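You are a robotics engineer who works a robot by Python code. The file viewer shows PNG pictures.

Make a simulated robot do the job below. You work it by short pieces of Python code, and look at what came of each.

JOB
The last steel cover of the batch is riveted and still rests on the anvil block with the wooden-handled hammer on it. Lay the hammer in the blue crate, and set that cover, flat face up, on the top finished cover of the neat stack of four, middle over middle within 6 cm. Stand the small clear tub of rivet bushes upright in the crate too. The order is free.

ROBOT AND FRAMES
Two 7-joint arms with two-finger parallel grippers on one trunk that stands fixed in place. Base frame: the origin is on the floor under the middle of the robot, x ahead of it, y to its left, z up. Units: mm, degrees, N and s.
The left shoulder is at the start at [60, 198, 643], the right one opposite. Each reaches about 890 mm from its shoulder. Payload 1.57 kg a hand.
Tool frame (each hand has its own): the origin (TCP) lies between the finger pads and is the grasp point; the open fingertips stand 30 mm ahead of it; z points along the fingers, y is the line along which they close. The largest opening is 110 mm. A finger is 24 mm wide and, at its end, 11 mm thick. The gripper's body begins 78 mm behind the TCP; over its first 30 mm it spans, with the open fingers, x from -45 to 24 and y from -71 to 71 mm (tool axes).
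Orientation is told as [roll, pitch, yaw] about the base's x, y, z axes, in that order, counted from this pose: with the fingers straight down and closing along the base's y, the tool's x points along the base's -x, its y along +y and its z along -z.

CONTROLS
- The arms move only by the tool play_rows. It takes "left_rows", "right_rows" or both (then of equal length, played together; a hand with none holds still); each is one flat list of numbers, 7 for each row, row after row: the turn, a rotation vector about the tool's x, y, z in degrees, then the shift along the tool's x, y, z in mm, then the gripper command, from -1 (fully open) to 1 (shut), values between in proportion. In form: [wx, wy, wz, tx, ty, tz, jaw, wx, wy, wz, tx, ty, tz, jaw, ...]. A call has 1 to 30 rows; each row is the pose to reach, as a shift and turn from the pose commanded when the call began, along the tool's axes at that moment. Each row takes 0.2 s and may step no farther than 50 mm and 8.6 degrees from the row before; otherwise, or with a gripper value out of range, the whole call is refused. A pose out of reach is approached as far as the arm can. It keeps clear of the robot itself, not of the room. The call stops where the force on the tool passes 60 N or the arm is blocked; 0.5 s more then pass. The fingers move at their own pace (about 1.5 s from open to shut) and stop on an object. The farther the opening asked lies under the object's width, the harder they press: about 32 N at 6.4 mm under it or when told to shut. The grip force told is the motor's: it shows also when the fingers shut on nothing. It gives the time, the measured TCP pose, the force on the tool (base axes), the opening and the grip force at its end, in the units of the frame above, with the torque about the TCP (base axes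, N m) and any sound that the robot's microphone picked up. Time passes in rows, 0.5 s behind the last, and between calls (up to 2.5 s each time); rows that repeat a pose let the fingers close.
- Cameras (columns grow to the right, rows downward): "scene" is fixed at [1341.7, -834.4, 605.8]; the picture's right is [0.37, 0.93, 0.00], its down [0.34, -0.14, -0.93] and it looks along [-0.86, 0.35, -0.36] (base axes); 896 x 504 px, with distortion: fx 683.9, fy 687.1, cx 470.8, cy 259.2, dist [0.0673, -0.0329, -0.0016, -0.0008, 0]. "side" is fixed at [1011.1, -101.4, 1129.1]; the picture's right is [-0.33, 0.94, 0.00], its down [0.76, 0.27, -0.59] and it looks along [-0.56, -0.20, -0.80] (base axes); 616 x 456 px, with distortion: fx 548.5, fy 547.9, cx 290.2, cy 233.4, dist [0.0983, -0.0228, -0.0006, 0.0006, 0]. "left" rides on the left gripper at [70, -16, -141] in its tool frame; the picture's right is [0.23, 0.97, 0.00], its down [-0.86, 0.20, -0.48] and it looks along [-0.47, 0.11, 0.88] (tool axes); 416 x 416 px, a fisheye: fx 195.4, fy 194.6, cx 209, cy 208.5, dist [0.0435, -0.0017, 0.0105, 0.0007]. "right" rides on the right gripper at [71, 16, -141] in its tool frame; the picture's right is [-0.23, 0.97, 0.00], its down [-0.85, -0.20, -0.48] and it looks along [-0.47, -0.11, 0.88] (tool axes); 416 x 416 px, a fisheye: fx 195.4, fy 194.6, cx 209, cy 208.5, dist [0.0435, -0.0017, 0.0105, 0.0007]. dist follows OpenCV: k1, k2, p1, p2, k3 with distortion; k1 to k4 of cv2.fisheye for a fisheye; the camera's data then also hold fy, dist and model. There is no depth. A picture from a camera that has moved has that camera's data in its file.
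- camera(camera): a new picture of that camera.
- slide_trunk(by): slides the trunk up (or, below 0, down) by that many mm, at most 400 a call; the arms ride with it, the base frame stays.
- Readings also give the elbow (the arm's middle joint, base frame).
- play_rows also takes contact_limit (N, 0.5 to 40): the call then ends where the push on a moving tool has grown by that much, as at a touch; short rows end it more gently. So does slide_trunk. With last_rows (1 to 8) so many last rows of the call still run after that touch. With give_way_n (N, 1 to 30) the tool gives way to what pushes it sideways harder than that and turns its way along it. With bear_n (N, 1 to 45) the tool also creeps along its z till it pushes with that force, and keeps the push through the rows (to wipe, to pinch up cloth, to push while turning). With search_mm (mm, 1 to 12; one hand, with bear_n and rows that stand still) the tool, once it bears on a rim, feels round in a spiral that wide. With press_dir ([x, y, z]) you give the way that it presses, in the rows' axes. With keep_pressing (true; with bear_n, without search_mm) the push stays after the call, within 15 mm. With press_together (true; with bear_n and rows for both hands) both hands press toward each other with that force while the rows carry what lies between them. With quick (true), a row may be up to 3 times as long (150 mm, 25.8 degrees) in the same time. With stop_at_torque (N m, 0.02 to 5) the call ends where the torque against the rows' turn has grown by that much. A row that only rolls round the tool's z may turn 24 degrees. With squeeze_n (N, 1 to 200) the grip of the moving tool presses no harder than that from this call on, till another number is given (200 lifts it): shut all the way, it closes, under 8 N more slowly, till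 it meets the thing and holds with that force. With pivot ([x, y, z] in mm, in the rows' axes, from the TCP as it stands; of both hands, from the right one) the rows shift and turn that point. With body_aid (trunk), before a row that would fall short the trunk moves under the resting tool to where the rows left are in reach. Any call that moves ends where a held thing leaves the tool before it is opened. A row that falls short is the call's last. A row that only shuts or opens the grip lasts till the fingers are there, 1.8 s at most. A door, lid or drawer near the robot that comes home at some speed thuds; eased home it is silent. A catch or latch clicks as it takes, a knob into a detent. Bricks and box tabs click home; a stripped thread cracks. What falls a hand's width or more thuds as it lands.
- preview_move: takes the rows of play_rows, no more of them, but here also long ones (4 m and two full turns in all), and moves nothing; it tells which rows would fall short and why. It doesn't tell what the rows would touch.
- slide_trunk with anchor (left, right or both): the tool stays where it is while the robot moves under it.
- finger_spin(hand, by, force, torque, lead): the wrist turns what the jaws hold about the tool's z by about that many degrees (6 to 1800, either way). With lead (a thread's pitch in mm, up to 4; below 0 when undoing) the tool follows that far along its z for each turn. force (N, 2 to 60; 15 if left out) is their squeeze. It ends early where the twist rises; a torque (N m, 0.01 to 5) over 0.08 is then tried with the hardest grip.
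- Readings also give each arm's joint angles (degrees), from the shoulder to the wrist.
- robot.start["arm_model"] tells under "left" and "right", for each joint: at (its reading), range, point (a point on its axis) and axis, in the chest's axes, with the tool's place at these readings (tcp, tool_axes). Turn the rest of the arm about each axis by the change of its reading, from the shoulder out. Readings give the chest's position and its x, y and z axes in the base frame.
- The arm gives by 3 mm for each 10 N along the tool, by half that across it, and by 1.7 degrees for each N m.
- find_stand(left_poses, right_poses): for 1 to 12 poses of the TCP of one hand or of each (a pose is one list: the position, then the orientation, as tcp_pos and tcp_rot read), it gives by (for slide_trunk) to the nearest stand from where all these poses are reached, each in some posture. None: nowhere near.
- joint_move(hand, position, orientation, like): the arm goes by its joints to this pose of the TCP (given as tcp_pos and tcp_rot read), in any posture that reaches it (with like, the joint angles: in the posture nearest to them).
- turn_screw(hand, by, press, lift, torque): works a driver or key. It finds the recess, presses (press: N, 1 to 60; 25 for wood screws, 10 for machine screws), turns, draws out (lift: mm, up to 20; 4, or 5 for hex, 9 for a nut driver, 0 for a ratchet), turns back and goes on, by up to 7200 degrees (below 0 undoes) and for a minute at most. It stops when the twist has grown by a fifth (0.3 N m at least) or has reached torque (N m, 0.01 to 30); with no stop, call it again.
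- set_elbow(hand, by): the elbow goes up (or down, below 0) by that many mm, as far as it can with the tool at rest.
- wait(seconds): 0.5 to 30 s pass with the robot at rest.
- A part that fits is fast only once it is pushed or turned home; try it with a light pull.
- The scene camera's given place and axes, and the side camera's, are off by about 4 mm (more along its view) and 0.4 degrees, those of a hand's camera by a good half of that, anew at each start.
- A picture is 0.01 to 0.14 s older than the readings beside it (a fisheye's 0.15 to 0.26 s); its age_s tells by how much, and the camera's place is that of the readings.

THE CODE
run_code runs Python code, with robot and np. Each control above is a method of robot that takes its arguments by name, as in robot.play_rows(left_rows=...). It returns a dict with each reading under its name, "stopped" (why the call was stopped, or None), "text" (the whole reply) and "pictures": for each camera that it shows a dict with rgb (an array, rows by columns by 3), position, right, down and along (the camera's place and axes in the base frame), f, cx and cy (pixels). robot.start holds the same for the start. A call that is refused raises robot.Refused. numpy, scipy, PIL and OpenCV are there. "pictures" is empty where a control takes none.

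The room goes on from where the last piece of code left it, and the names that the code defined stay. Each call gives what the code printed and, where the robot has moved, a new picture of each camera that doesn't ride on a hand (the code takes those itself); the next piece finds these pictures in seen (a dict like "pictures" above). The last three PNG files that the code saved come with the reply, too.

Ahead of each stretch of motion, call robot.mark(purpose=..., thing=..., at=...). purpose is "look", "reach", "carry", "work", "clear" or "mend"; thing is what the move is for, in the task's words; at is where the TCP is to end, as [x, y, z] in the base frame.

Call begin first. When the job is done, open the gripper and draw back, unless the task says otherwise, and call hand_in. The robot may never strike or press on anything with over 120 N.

Request:
begin()

```text
The code runs in /workdir/runs/start0.
time_s: 0.0
left_tcp_pos: [456.8, -67.3, 488.5]
left_tcp_rot: [0.0, 0.0, 0.0]
left_contact_force: [0.5, 0.0, 0.5]
left_torque: [0.0, -0.02, -0.01]
left_finger_gap: 109.8
left_finger_force: 0.0
left_joint angles: [-46.2, 41.4, -14.4, 95.8, -8.5, 55.4, 40.0]
left_elbow: [226.1, 117.7, 893.5]
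right_tcp_pos: [387.4, -513.4, 493.8]
right_tcp_rot: [0.0, 0.1, 0.0]
right_contact_force: [-0.2, 0.0, 0.2]
right_torque: [0.03, 0.0, -0.07]
right_finger_gap: 110.0
right_finger_force: 0.2
right_joint angles: [19.8, 12.0, -21.4, 101.7, -13.3, 54.6, -33.7]
right_elbow: [145.1, -341.2, 904.0]
trunk travel left (down, up): [-91.0, 499.0]
chest position: [1.6, -1.6, 643.8]
chest axes: [[1.0, 0.0002, -0.0014], [-0.0002, 1.0, 0.0014], [0.0014, -0.0014, 1.0]]
at 0 s; pictures: scene, side
```

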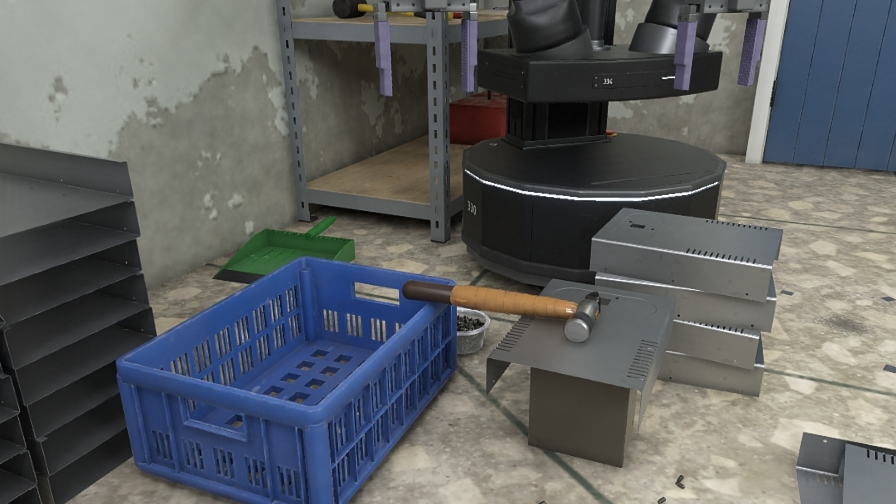

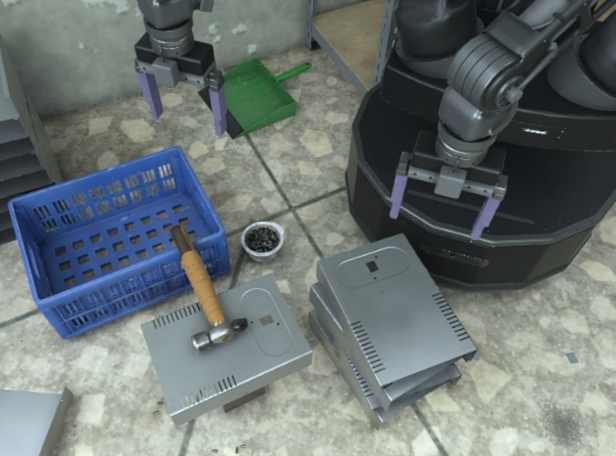

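```python
import numpy as np, cv2, pickle
from PIL import Image
print(robot.start.keys())
print(robot.start['arm_model'])
P={}
for c in ['scene','side','left','right']:
    r=robot.camera(camera=c)
    P[c]=r['pictures'][c]
    print(c,{k:v for k,v in P[c].items() if k!='rgb'})
P0=dict(P)
def up(pic,name,box=None,s=2):
    im=pic['rgb'] if isinstance(pic,dict) else pic
    im=np.asarray(im).astype(np.uint8)
    if box: im=im[box[1]:box[3],box[0]:box[2]]
    im=cv2.resize(im,None,fx=s,fy=s,interpolation=cv2.INTER_CUBIC)
    Image.fromarray(im).save(name)
up(P['side'],'side.png',s=2)
up(P['left'],'left.png',s=2)
up(P['right'],'right.png',s=2)
```

```text
dict_keys(['stopped', 'text', 'time_s', 'left_tcp_pos', 'left_tcp_rot', 'left_contact_force', 'left_torque', 'left_finger_gap', 'left_finger_force', 'left_joint angles', 'left_elbow', 'right_tcp_pos', 'right_tcp_rot', 'right_contact_force', 'right_torque', 'right_finger_gap', 'right_finger_force', 'right_joint angles', 'right_elbow', 'trunk travel left (down, up)', 'chest position', 'chest axes', 'pictures', 'arm_model'])
{'left': {'at': [-46.24, 41.43, -14.38, 95.83, -8.48, 55.41, 39.95], 'range': [[-129.0, 129.0], [-84.0, 118.0], [-147.0, 147.0], [2.0, 147.0], [-164.0, 164.0], [-81.0, 81.0], [-172.0, 172.0]], 'point': [[59.3, 144.1, -150.4], [59.1, 199.3, 0.0], [101.2, 181.7, 80.4], [224.3, 120.7, 250.4], [311.0, 55.0, 219.3], [455.0, -65.6, 90.5], [455.2, -65.8, 20.5]], 'axis': [[-0.0014, 0.3442, 0.9389], [0.7226, 0.6493, -0.237], [-0.4564, 0.1907, -0.8691], [0.571, 0.8119, -0.1217], [-0.6325, 0.5296, 0.5653], [0.642, 0.7667, -0.0001], [-0.0022, 0.002, 1.0]], 'slides': [False, False, False, False, False, False, False], 'tcp': [455.6, -66.1, -152.5], 'tool_axes': [[-1.0, -0.0002, -0.0022], [-0.0002, 1.0, -0.002], [0.0022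, -0.002, -1.0]]}, 'right': {'at': [19.83, 12.02, -21.37, 101.69, -13.32, 54.63, -33.74], 'range': [[-129.0, 129.0], [-84.0, 118.0], [-147.0, 147.0], [2.0, 147.0], [-164.0, 164.0], [-81.0, 81.0], [-172.0, 172.0]], 'point': [[59.3, -142.8, -150.0], [59.1, -197.5, 0.6], [77.1, -234.5, 83.3], [145.5, -340.6, 261.8], [230.5, -407.4, 228.7], [385.2, -510.8, 97.3], [385.4, -510.9, 27.3]], 'axis': [[0.0014, 0.3416, -0.9399], [0.3388, 0.8841, 0.3218], [0.1946, -0.4005, 0.8954], [0.6509, 0.7356, 0.1876], [0.6792, -0.4539, -0.5768], [0.5553, 0.8317, -0.0006], [0.0018, -0.0019, -1.0]], 'slides': [False, False, False, False, False, False, False], 'tcp': [385.7, -511.3, -145.7], 'tool_axes': [[-1.0, -0.0001, -0.0018], [-0.0001, 1.0, -0.002], [0.0018, -0.0019, -1.0]]}}
scene {'position': array([1341.7, -834.4,  605.8]), 'right': array([0.3713, 0.9285, 0.    ]), 'down': array([ 0.3381, -0.1352, -0.9313]), 'along': array([-0.8647,  0.3458, -0.3642]), 'f': 683.9, 'cx': 470.8, 'cy': 259.2, 'fy': 687.1, 'dist': array([ 0.0673, -0.0329, -0.0016, -0.0008,  0.    ]), 'model': 'radial', 'age_s': 0.029}
side {'position': array([1011.1, -101.4, 1129.1]), 'right': array([-0.3337,  0.9427,  0.    ]), 'down': array([ 0.758 ,  0.2683, -0.5945]), 'along': array([-0.5604, -0.1984, -0.8041]), 'f': 548.5, 'cx': 290.2, 'cy': 233.4, 'fy': 547.9, 'dist': array([ 0.0983, -0.0228, -0.0006,  0.0006,  0.    ]), 'model': 'radial', 'age_s': 0.026}
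left {'position': array([387.2, -85.5, 629.5]), 'right': array([-0.2288,  0.9735,  0.0014]), 'down': array([0.8551, 0.2002, 0.4784]), 'along': array([ 0.4655,  0.1107, -0.8781]), 'f': 195.4, 'cx': 209.0, 'cy': 208.5, 'fy': 194.6, 'dist': array([ 0.0435, -0.0017,  0.0105,  0.0007]), 'model': 'fisheye', 'age_s': 0.24}
right {'position': array([ 316.3, -495.7,  635.9]), 'right': array([0.2277, 0.9737, 0.0012]), 'down': array([ 0.8553, -0.2005,  0.4777]), 'along': array([ 0.4654, -0.1078, -0.8785]), 'f': 195.4, 'cx': 209.0, 'cy': 208.5, 'fy': 194.6, 'dist': array([ 0.0435, -0.0017,  0.0105,  0.0007]), 'model': 'fisheye', 'age_s': 0.214}
at 0 s; pictures: side.png, left.png, right.png
```

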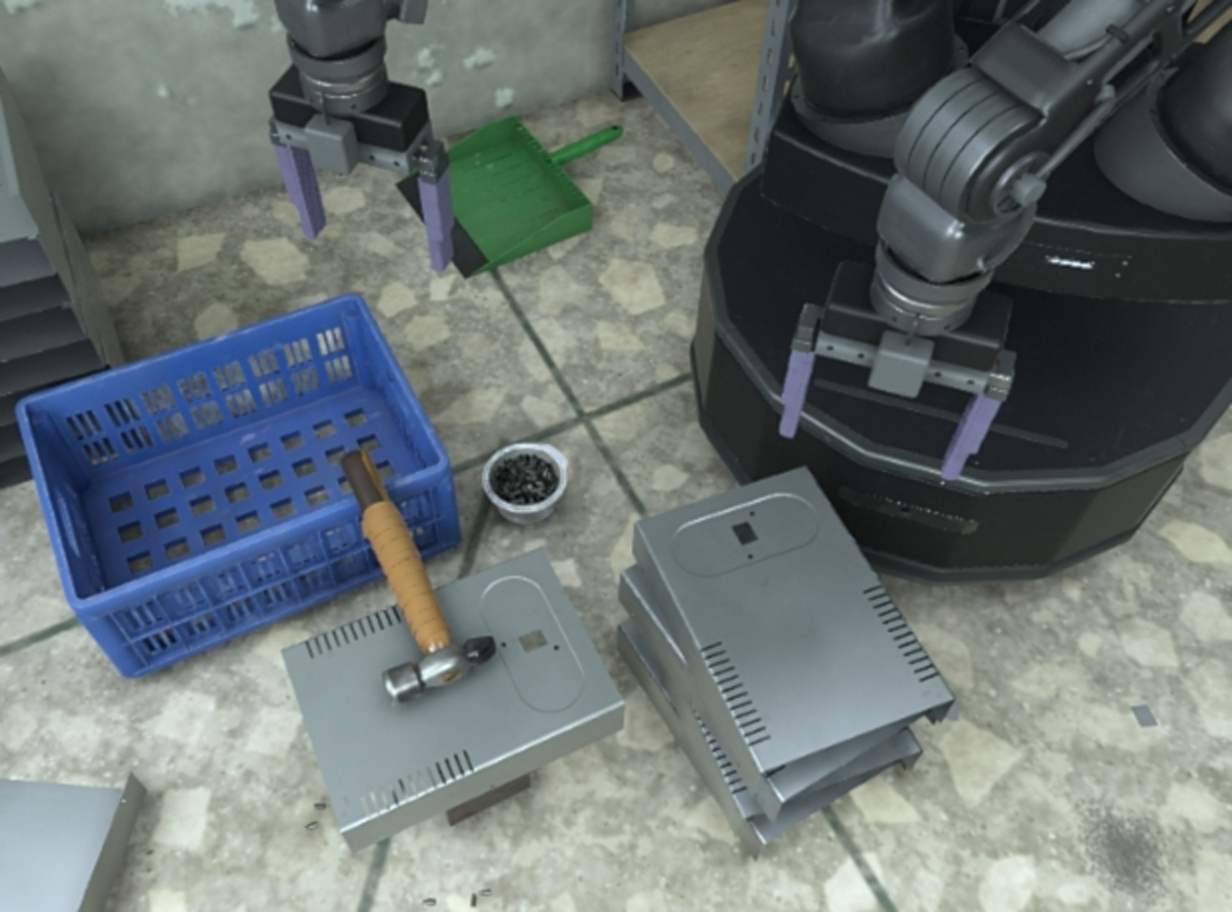

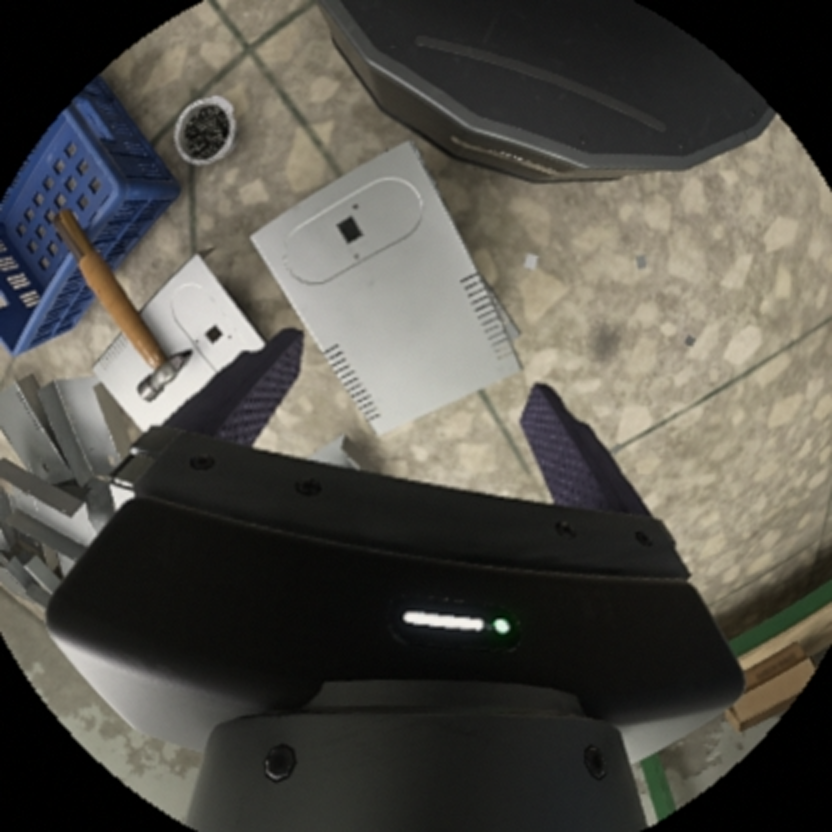

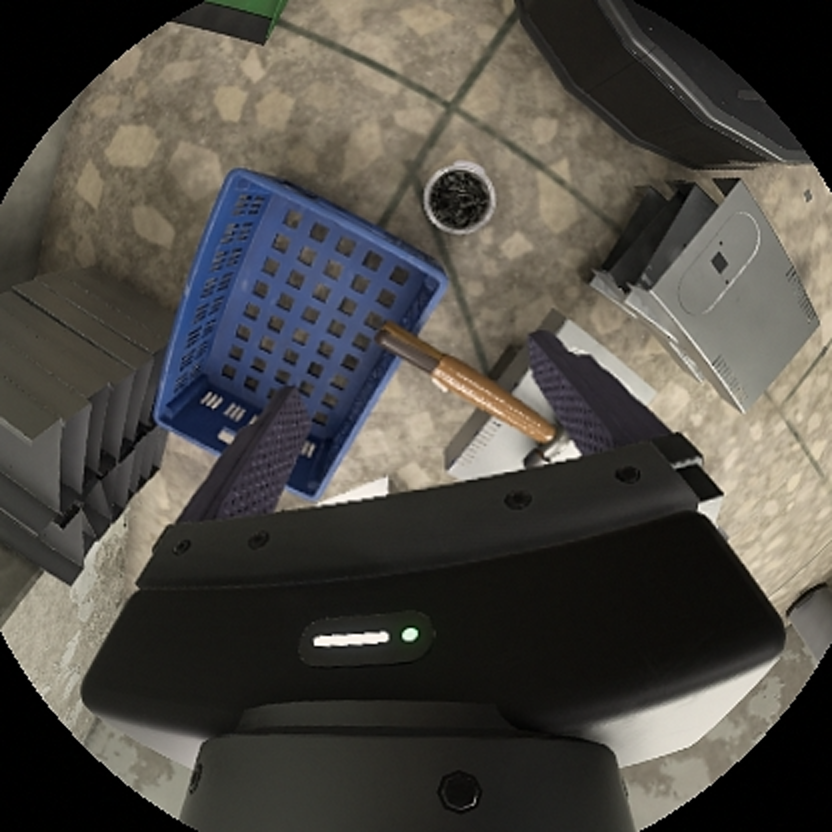

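```python
from scipy.spatial.transform import Rotation as Rot, Slerp
from scipy.optimize import least_squares
def Kof(p): return np.array([[p['f'],0,p['cx']],[0,p['fy'],p['cy']],[0,0,1.]])
def Rof(p): return np.array([p['right'],p['down'],p['along']],float)
def ray(p,uv):
    uv=np.array(uv,float).reshape(1,1,2)
    if p['model']=='fisheye':
        n=cv2.fisheye.undistortPoints(uv,Kof(p),np.array(p['dist'],float).reshape(4,1))[0,0]
    else:
        n=cv2.undistortPoints(uv,Kof(p),np.array(p['dist'],float))[0,0]
    d=Rof(p).T@np.array([n[0],n[1],1.]); return np.array(p['position'],float),d/np.linalg.norm(d)
def proj(p,X):
    X=np.array(X,float).reshape(-1,3); Xc=(X-p['position'])@Rof(p).T
    if p['model']=='fisheye':
        r=np.hypot(Xc[:,0],Xc[:,1]); th=np.arctan2(r,Xc[:,2]); k=p['dist']
        td=th*(1+k[0]*th**2+k[1]*th**4+k[2]*th**6+k[3]*th**8)
        return np.c_[p['f']*td*Xc[:,0]/r+p['cx'],p['fy']*td*Xc[:,1]/r+p['cy']]
    uv,_=cv2.projectPoints(Xc,np.zeros(3),np.zeros(3),Kof(p),np.array(p['dist'],float)); return uv[:,0]
def onz(p,uv,z):
    o,d=ray(p,uv); return o+d*(z-o[2])/d[2]
def tri(obs):
    A=np.zeros((3,3));b=np.zeros(3)
    for p,uv in obs:
        o,d=ray(p,uv); M=np.eye(3)-np.outer(d,d); A+=M;b+=M@o
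    X=np.linalg.solve(A,b)
    return X,[np.round(proj(p,X)[0]-uv,1).tolist() for p,uv in obs]
def crop(pic,name,box,s=5,step=10,pts=None,lines=None):
    im=np.asarray(pic['rgb']).astype(np.uint8)[box[1]:box[3],box[0]:box[2]]
    im=cv2.resize(im,None,fx=s,fy=s,interpolation=cv2.INTER_CUBIC).copy()
    f=lambda u,v:(int(round((u-box[0]+.5)*s-.5)),int(round((v-box[1]+.5)*s-.5)))
    for u in range((box[0]//step+1)*step,box[2],step):
        x=f(u,0)[0]; cv2.line(im,(x,0),(x,8),(255,255,0),1)
        if u%(2*step)==0: cv2.putText(im,str(u),(x-14,22),0,.45,(255,255,0),1)
    for v in range((box[1]//step+1)*step,box[3],step):
        y=f(0,v)[1]; cv2.line(im,(0,y),(8,y),(255,255,0),1)
        if v%(2*step)==0: cv2.putText(im,str(v),(10,y+4),0,.45,(255,255,0),1)
    if pts is not None:
        for u,v in proj(pic,pts): cv2.circle(im,f(u,v),3,(255,0,0),1)
    if lines is not None:
        for L in lines:
            L=np.array(L,float)
            LL=np.vstack([np.linspace(L[i],L[i+1],12) for i in range(len(L)-1)])
            q=np.array([f(u,v) for u,v in proj(pic,LL)],np.int32)
            cv2.polylines(im,[q],False,(255,0,0),1,cv2.LINE_AA)
    Image.fromarray(im).save(name)
crop(P['scene'],'a.png',(390,240,700,480),s=4)
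crop(P['scene'],'b.png',(570,190,810,410),s=5)
crop(P['side'],'c.png',(120,200,340,440),s=5)
```

```text
at 0 s; pictures: a.png, b.png, c.png
```

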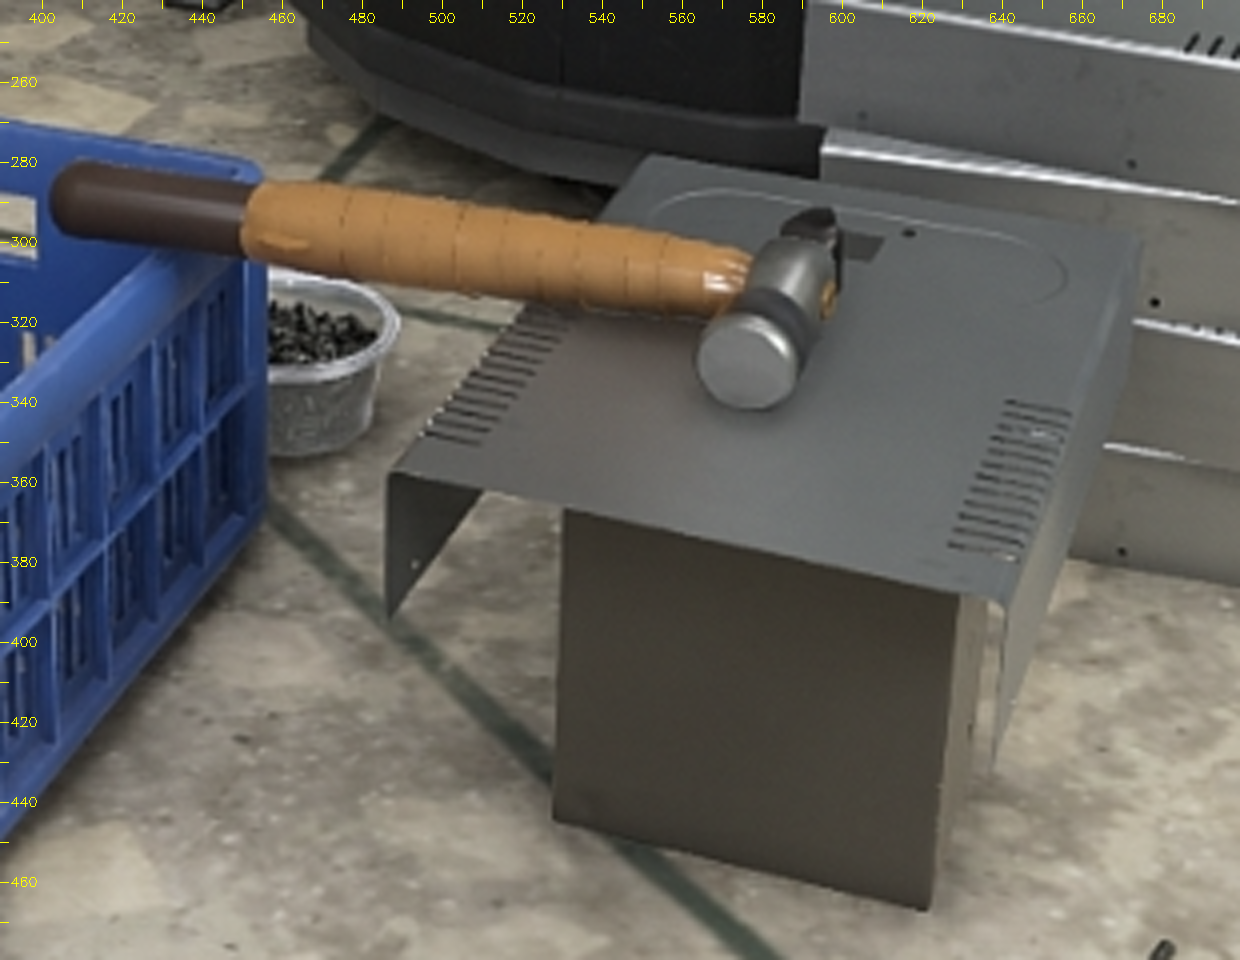

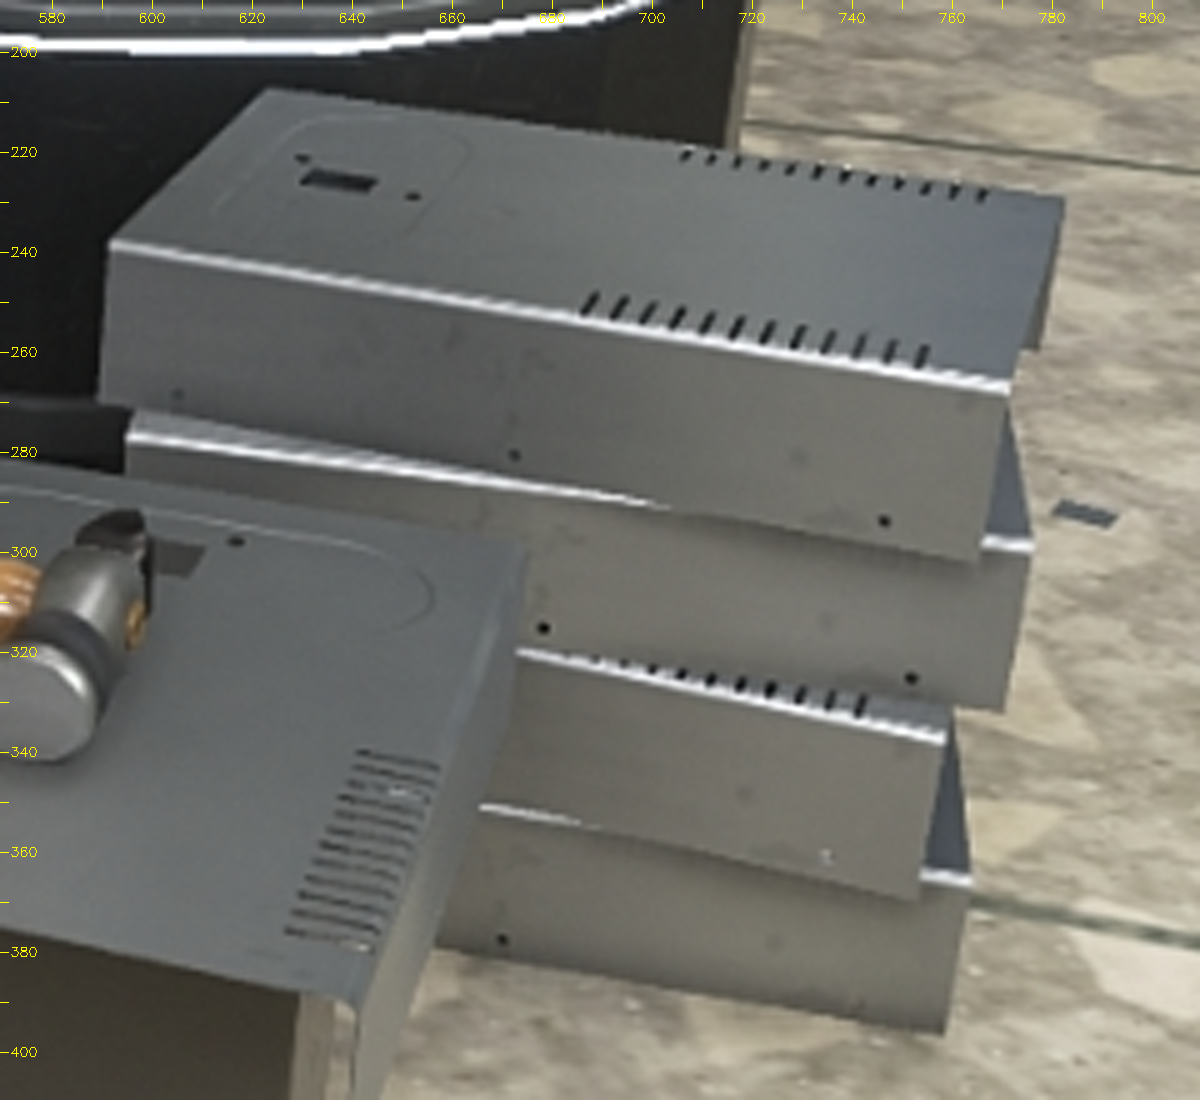

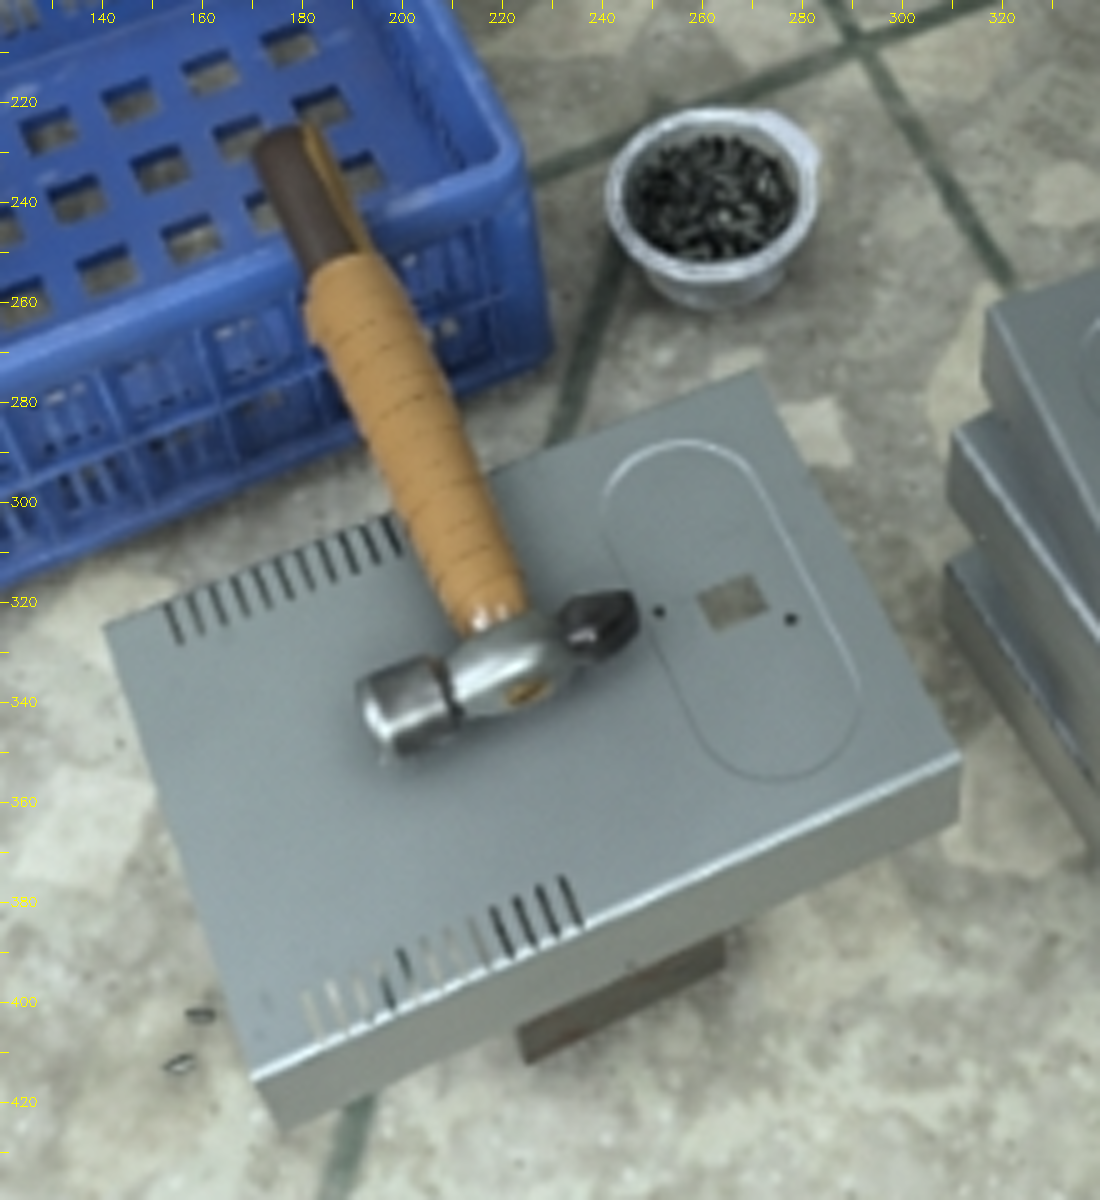

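```python
crop(P['side'],'a.png',(290,220,500,440),s=5)
crop(P['left'],'b.png',(10,30,280,230),s=5)
crop(P['right'],'c.png',(170,60,416,260),s=5)
```

```text
at 0 s; pictures: a.png, b.png, c.png
```

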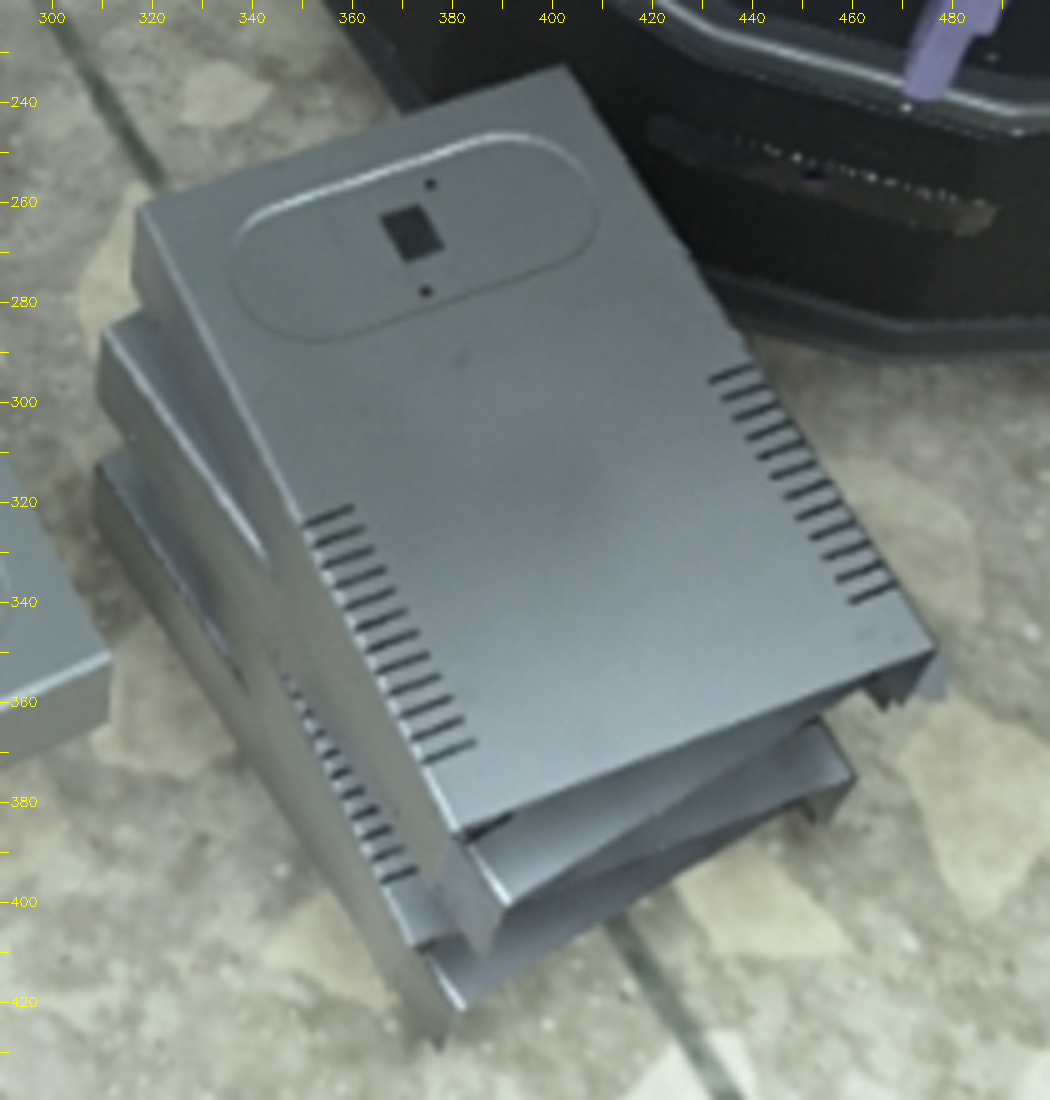

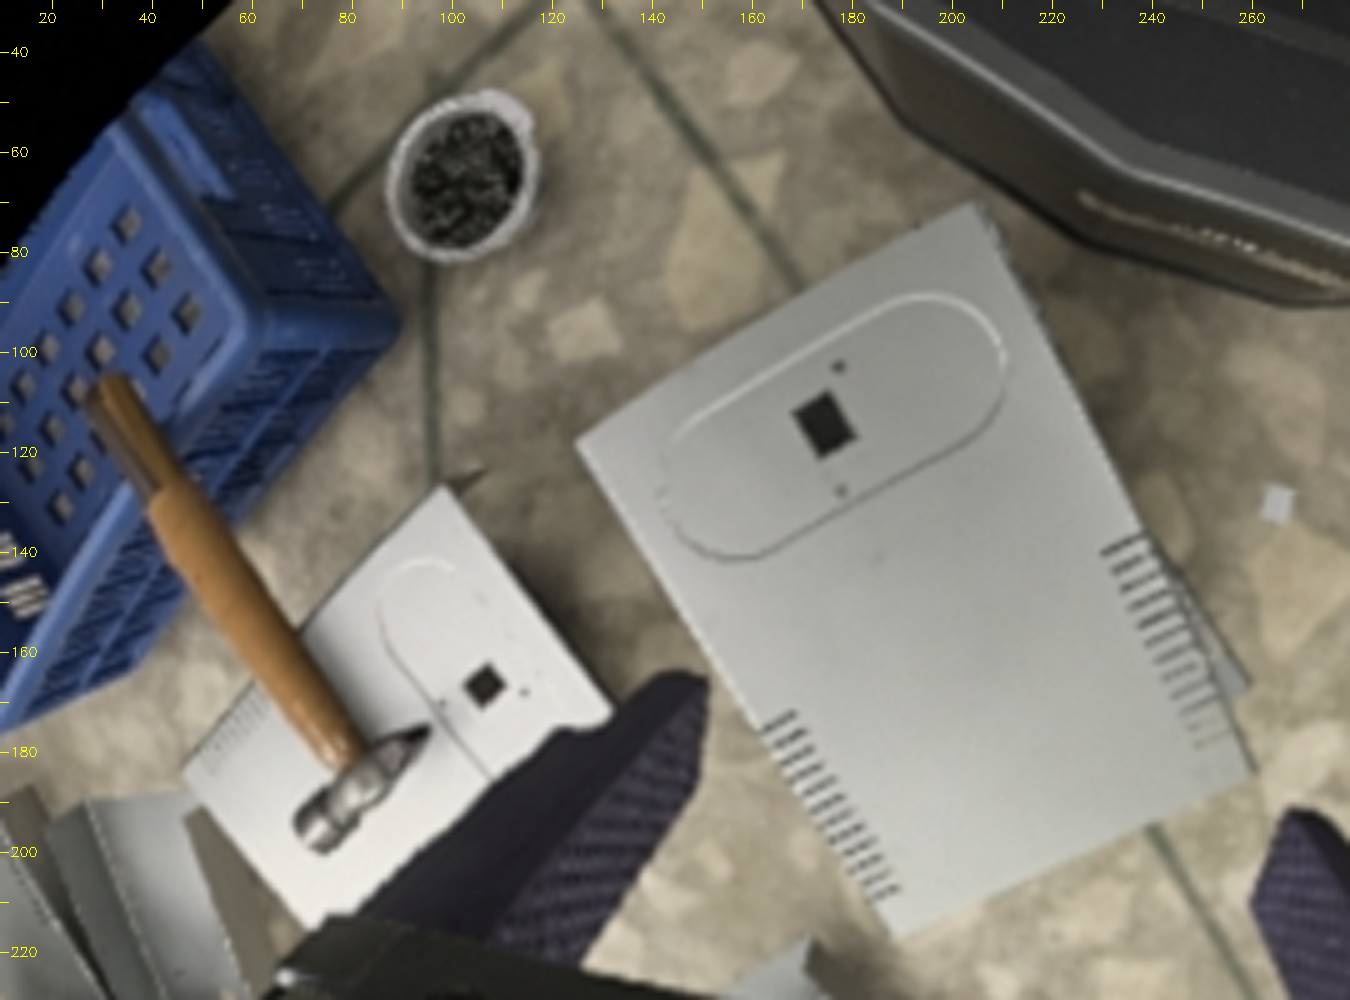

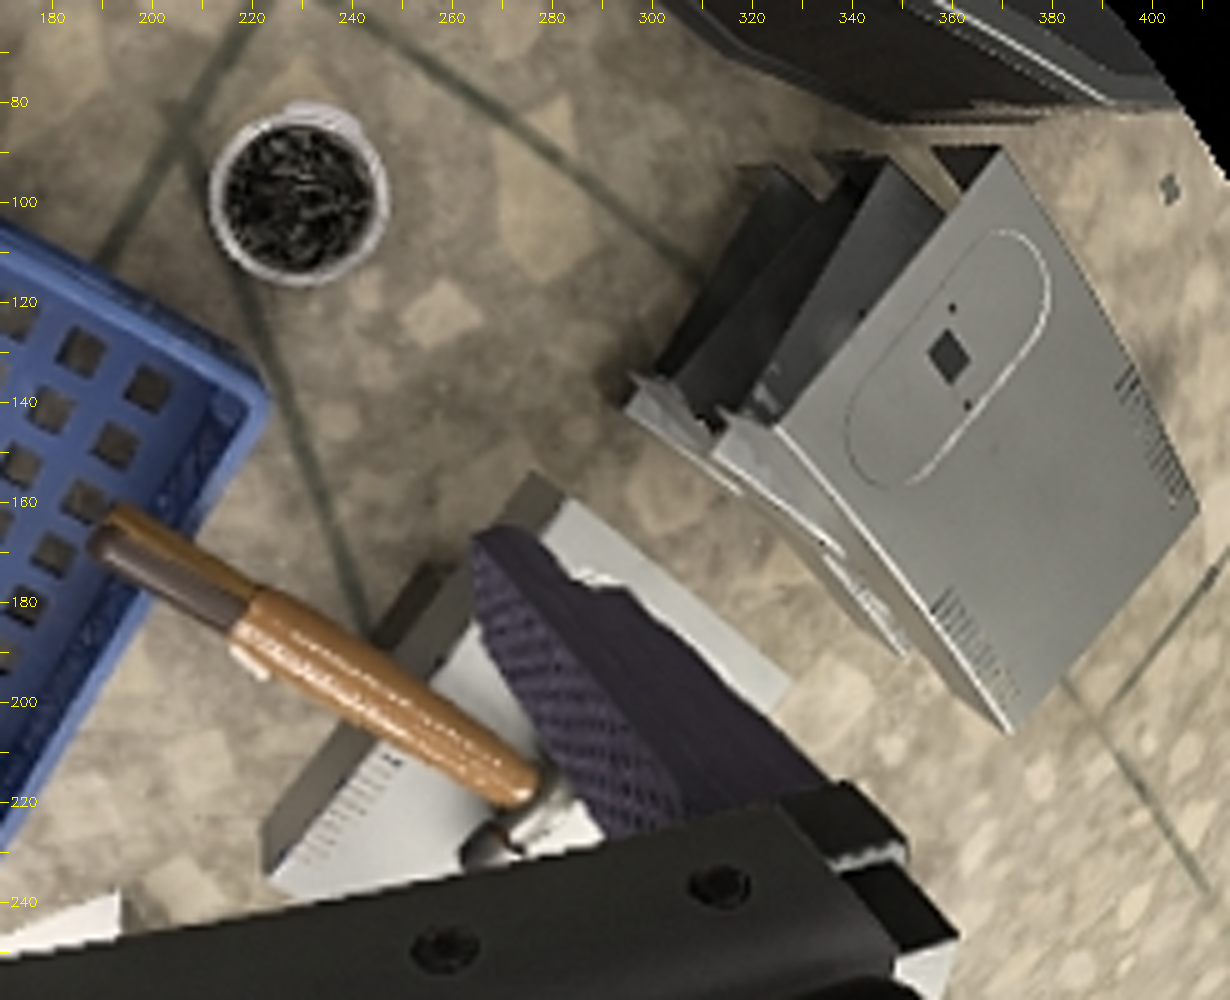

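```python
def cp(box,s): return lambda x,y:(box[0]+(x+.5)/s-.5,box[1]+(y+.5)/s-.5)
sa=cp((390,240),4); sb=cp((570,190),5); dc=cp((120,200),5); da=cp((290,220),5); lb=cp((10,30),5); rc=cp((170,60),5); h2=cp((0,0),2)
OBS={
'A1':{'scene':sa(388,473),'side':dc(103,627),'left':lb(183,770),'right':rc(268,875)},
'A2':{'scene':sa(1006,600),'side':dc(251,1079)},
'A3':{'scene':sa(1140,236),'side':dc(961,755),'right':rc(790,684)},
'A4':{'scene':sa(647,155),'side':dc(756,369),'left':lb(445,486),'right':rc(569,497)},
'A2b':{'scene':sa(993,775),'side':dc(283,1134)},
'A4b':{'left':lb(487,468),'right':rc(533,470)},
'Ah':{'scene':sa(909,232),'side':dc(791,619),'left':lb(525,692)},
'Asq':{'side':dc(732,602),'left':lb(485,685)},
'S1':{'scene':sb(110,241),'side':da(139,207),'left':lb(575,442),'right':rc(776,427)},
'S2':{'scene':sb(1010,385),'side':da(457,832),'left':lb(897,940),'right':rc(1011,732)},
'S3':{'scene':sb(1065,198),'side':da(937,648),'left':lb(1256,771),'right':rc(1199,508)},
'S4':{'scene':sb(268,88),'side':da(564,64),'left':lb(975,202),'right':rc(1003,148)},
'Ssq':{'scene':sb(338,181),'side':da(412,233),'left':lb(825,424),'right':rc(949,356)},
'Sh1':{'scene':sb(303,158),'side':da(430,184),'left':lb(839,366),'right':rc(952,307)},
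'Sh2':{'scene':sb(413,196),'side':da(426,291),'left':lb(841,490),'right':rc(968,405)},
'Sbot':{'scene':sb(944,1035),'side':da(440,1050)},
'Fx':{'side':dc(858,42),'left':h2(249,50),'right':h2(450,106)},
'Fsq':{'scene':sb(1084,514),'side':h2(1144,715)},
'Anv':{'scene':sa(930,911),'side':dc(527,1064)},
}
for k,o in OBS.items():
    X,e=tri([(P0[c],uv) for c,uv in o.items()]); print(k,X.round(1),e)
crop(P['scene'],'a.png',(100,240,500,504),s=3)
crop(P['side'],'b.png',(0,130,250,350),s=5)
crop(P['right'],'c.png',(60,70,240,260),s=5)
```

```text
A1 [ 651.1 -532.6  179.7] [[3.2, -0.3], [-0.8, 0.9], [-0.6, -1.0], [-0.4, 0.0]]
A2 [ 783.2 -400.5  179.9] [[0.2, 0.1], [-0.0, -0.1]]
A3 [ 593.9 -209.9  181.7] [[0.4, -0.4], [-1.6, 0.6], [0.6, -0.7]]
A4 [ 462.6 -340.9  182.3] [[2.5, 0.1], [-1.6, 0.7], [-0.6, -1.5], [0.4, -0.2]]
A2b [ 782.9 -399.1  120.4] [[-0.1, -0.0], [0.0, 0.1]]
A4b [ 462.  -343.3  129.9] [[0.1, -0.3], [-0.0, 0.3]]
Ah [ 562.4 -287.3  183.2] [[1.4, -0.4], [-1.0, 0.3], [0.1, -0.7]]
Asq [ 563.5 -308.9  186.1] [[-0.0, 0.0], [-0.0, 0.0]]
S1 [ 430.5 -252.6  228.8] [[2.0, -0.4], [-1.2, 0.1], [0.1, -0.7], [-0.4, -0.3]]
S2 [633.9 -75.1 228. ] [[1.1, -0.9], [-1.1, 0.0], [0.5, -0.4], [-0.2, -0.0]]
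S3 [511.7  65.3 227.7] [[0.8, -0.1], [-1.3, -0.2], [0.6, 0.0], [-0.1, -0.1]]
S4 [ 308.7 -111.5  230.1] [[1.8, -0.4], [-1.5, 0.7], [0.2, -1.2], [-0.1, -0.4]]
Ssq [ 407.1 -149.   229.1] [[1.6, -0.4], [-1.4, 0.2], [0.3, -0.8], [-0.1, -0.2]]
Sh1 [ 383.3 -147.8  230.1] [[1.3, -0.4], [-1.3, 0.4], [0.4, -0.8], [-0.1, -0.2]]
Sh2 [ 432.2 -137.1  230.4] [[1.3, -0.6], [-1.4, 0.4], [0.5, -0.7], [-0.1, -0.2]]
Sbot [626.4 -51.4  -3.5] [[-0.4, -0.2], [0.1, 0.4]]
Fx [ 150.2 -405.8    2.3] [[-0.9, 1.1], [-0.1, -1.5], [0.7, 0.4]]
Fsq [333.1 299.3  -2. ] [[0.2, 0.1], [-0.1, -0.2]]
Anv [ 697.9 -353.9   -2.6] [[-0.3, -0.2], [0.0, 0.3]]
at 0 s; pictures: a.png, b.png, c.png
```

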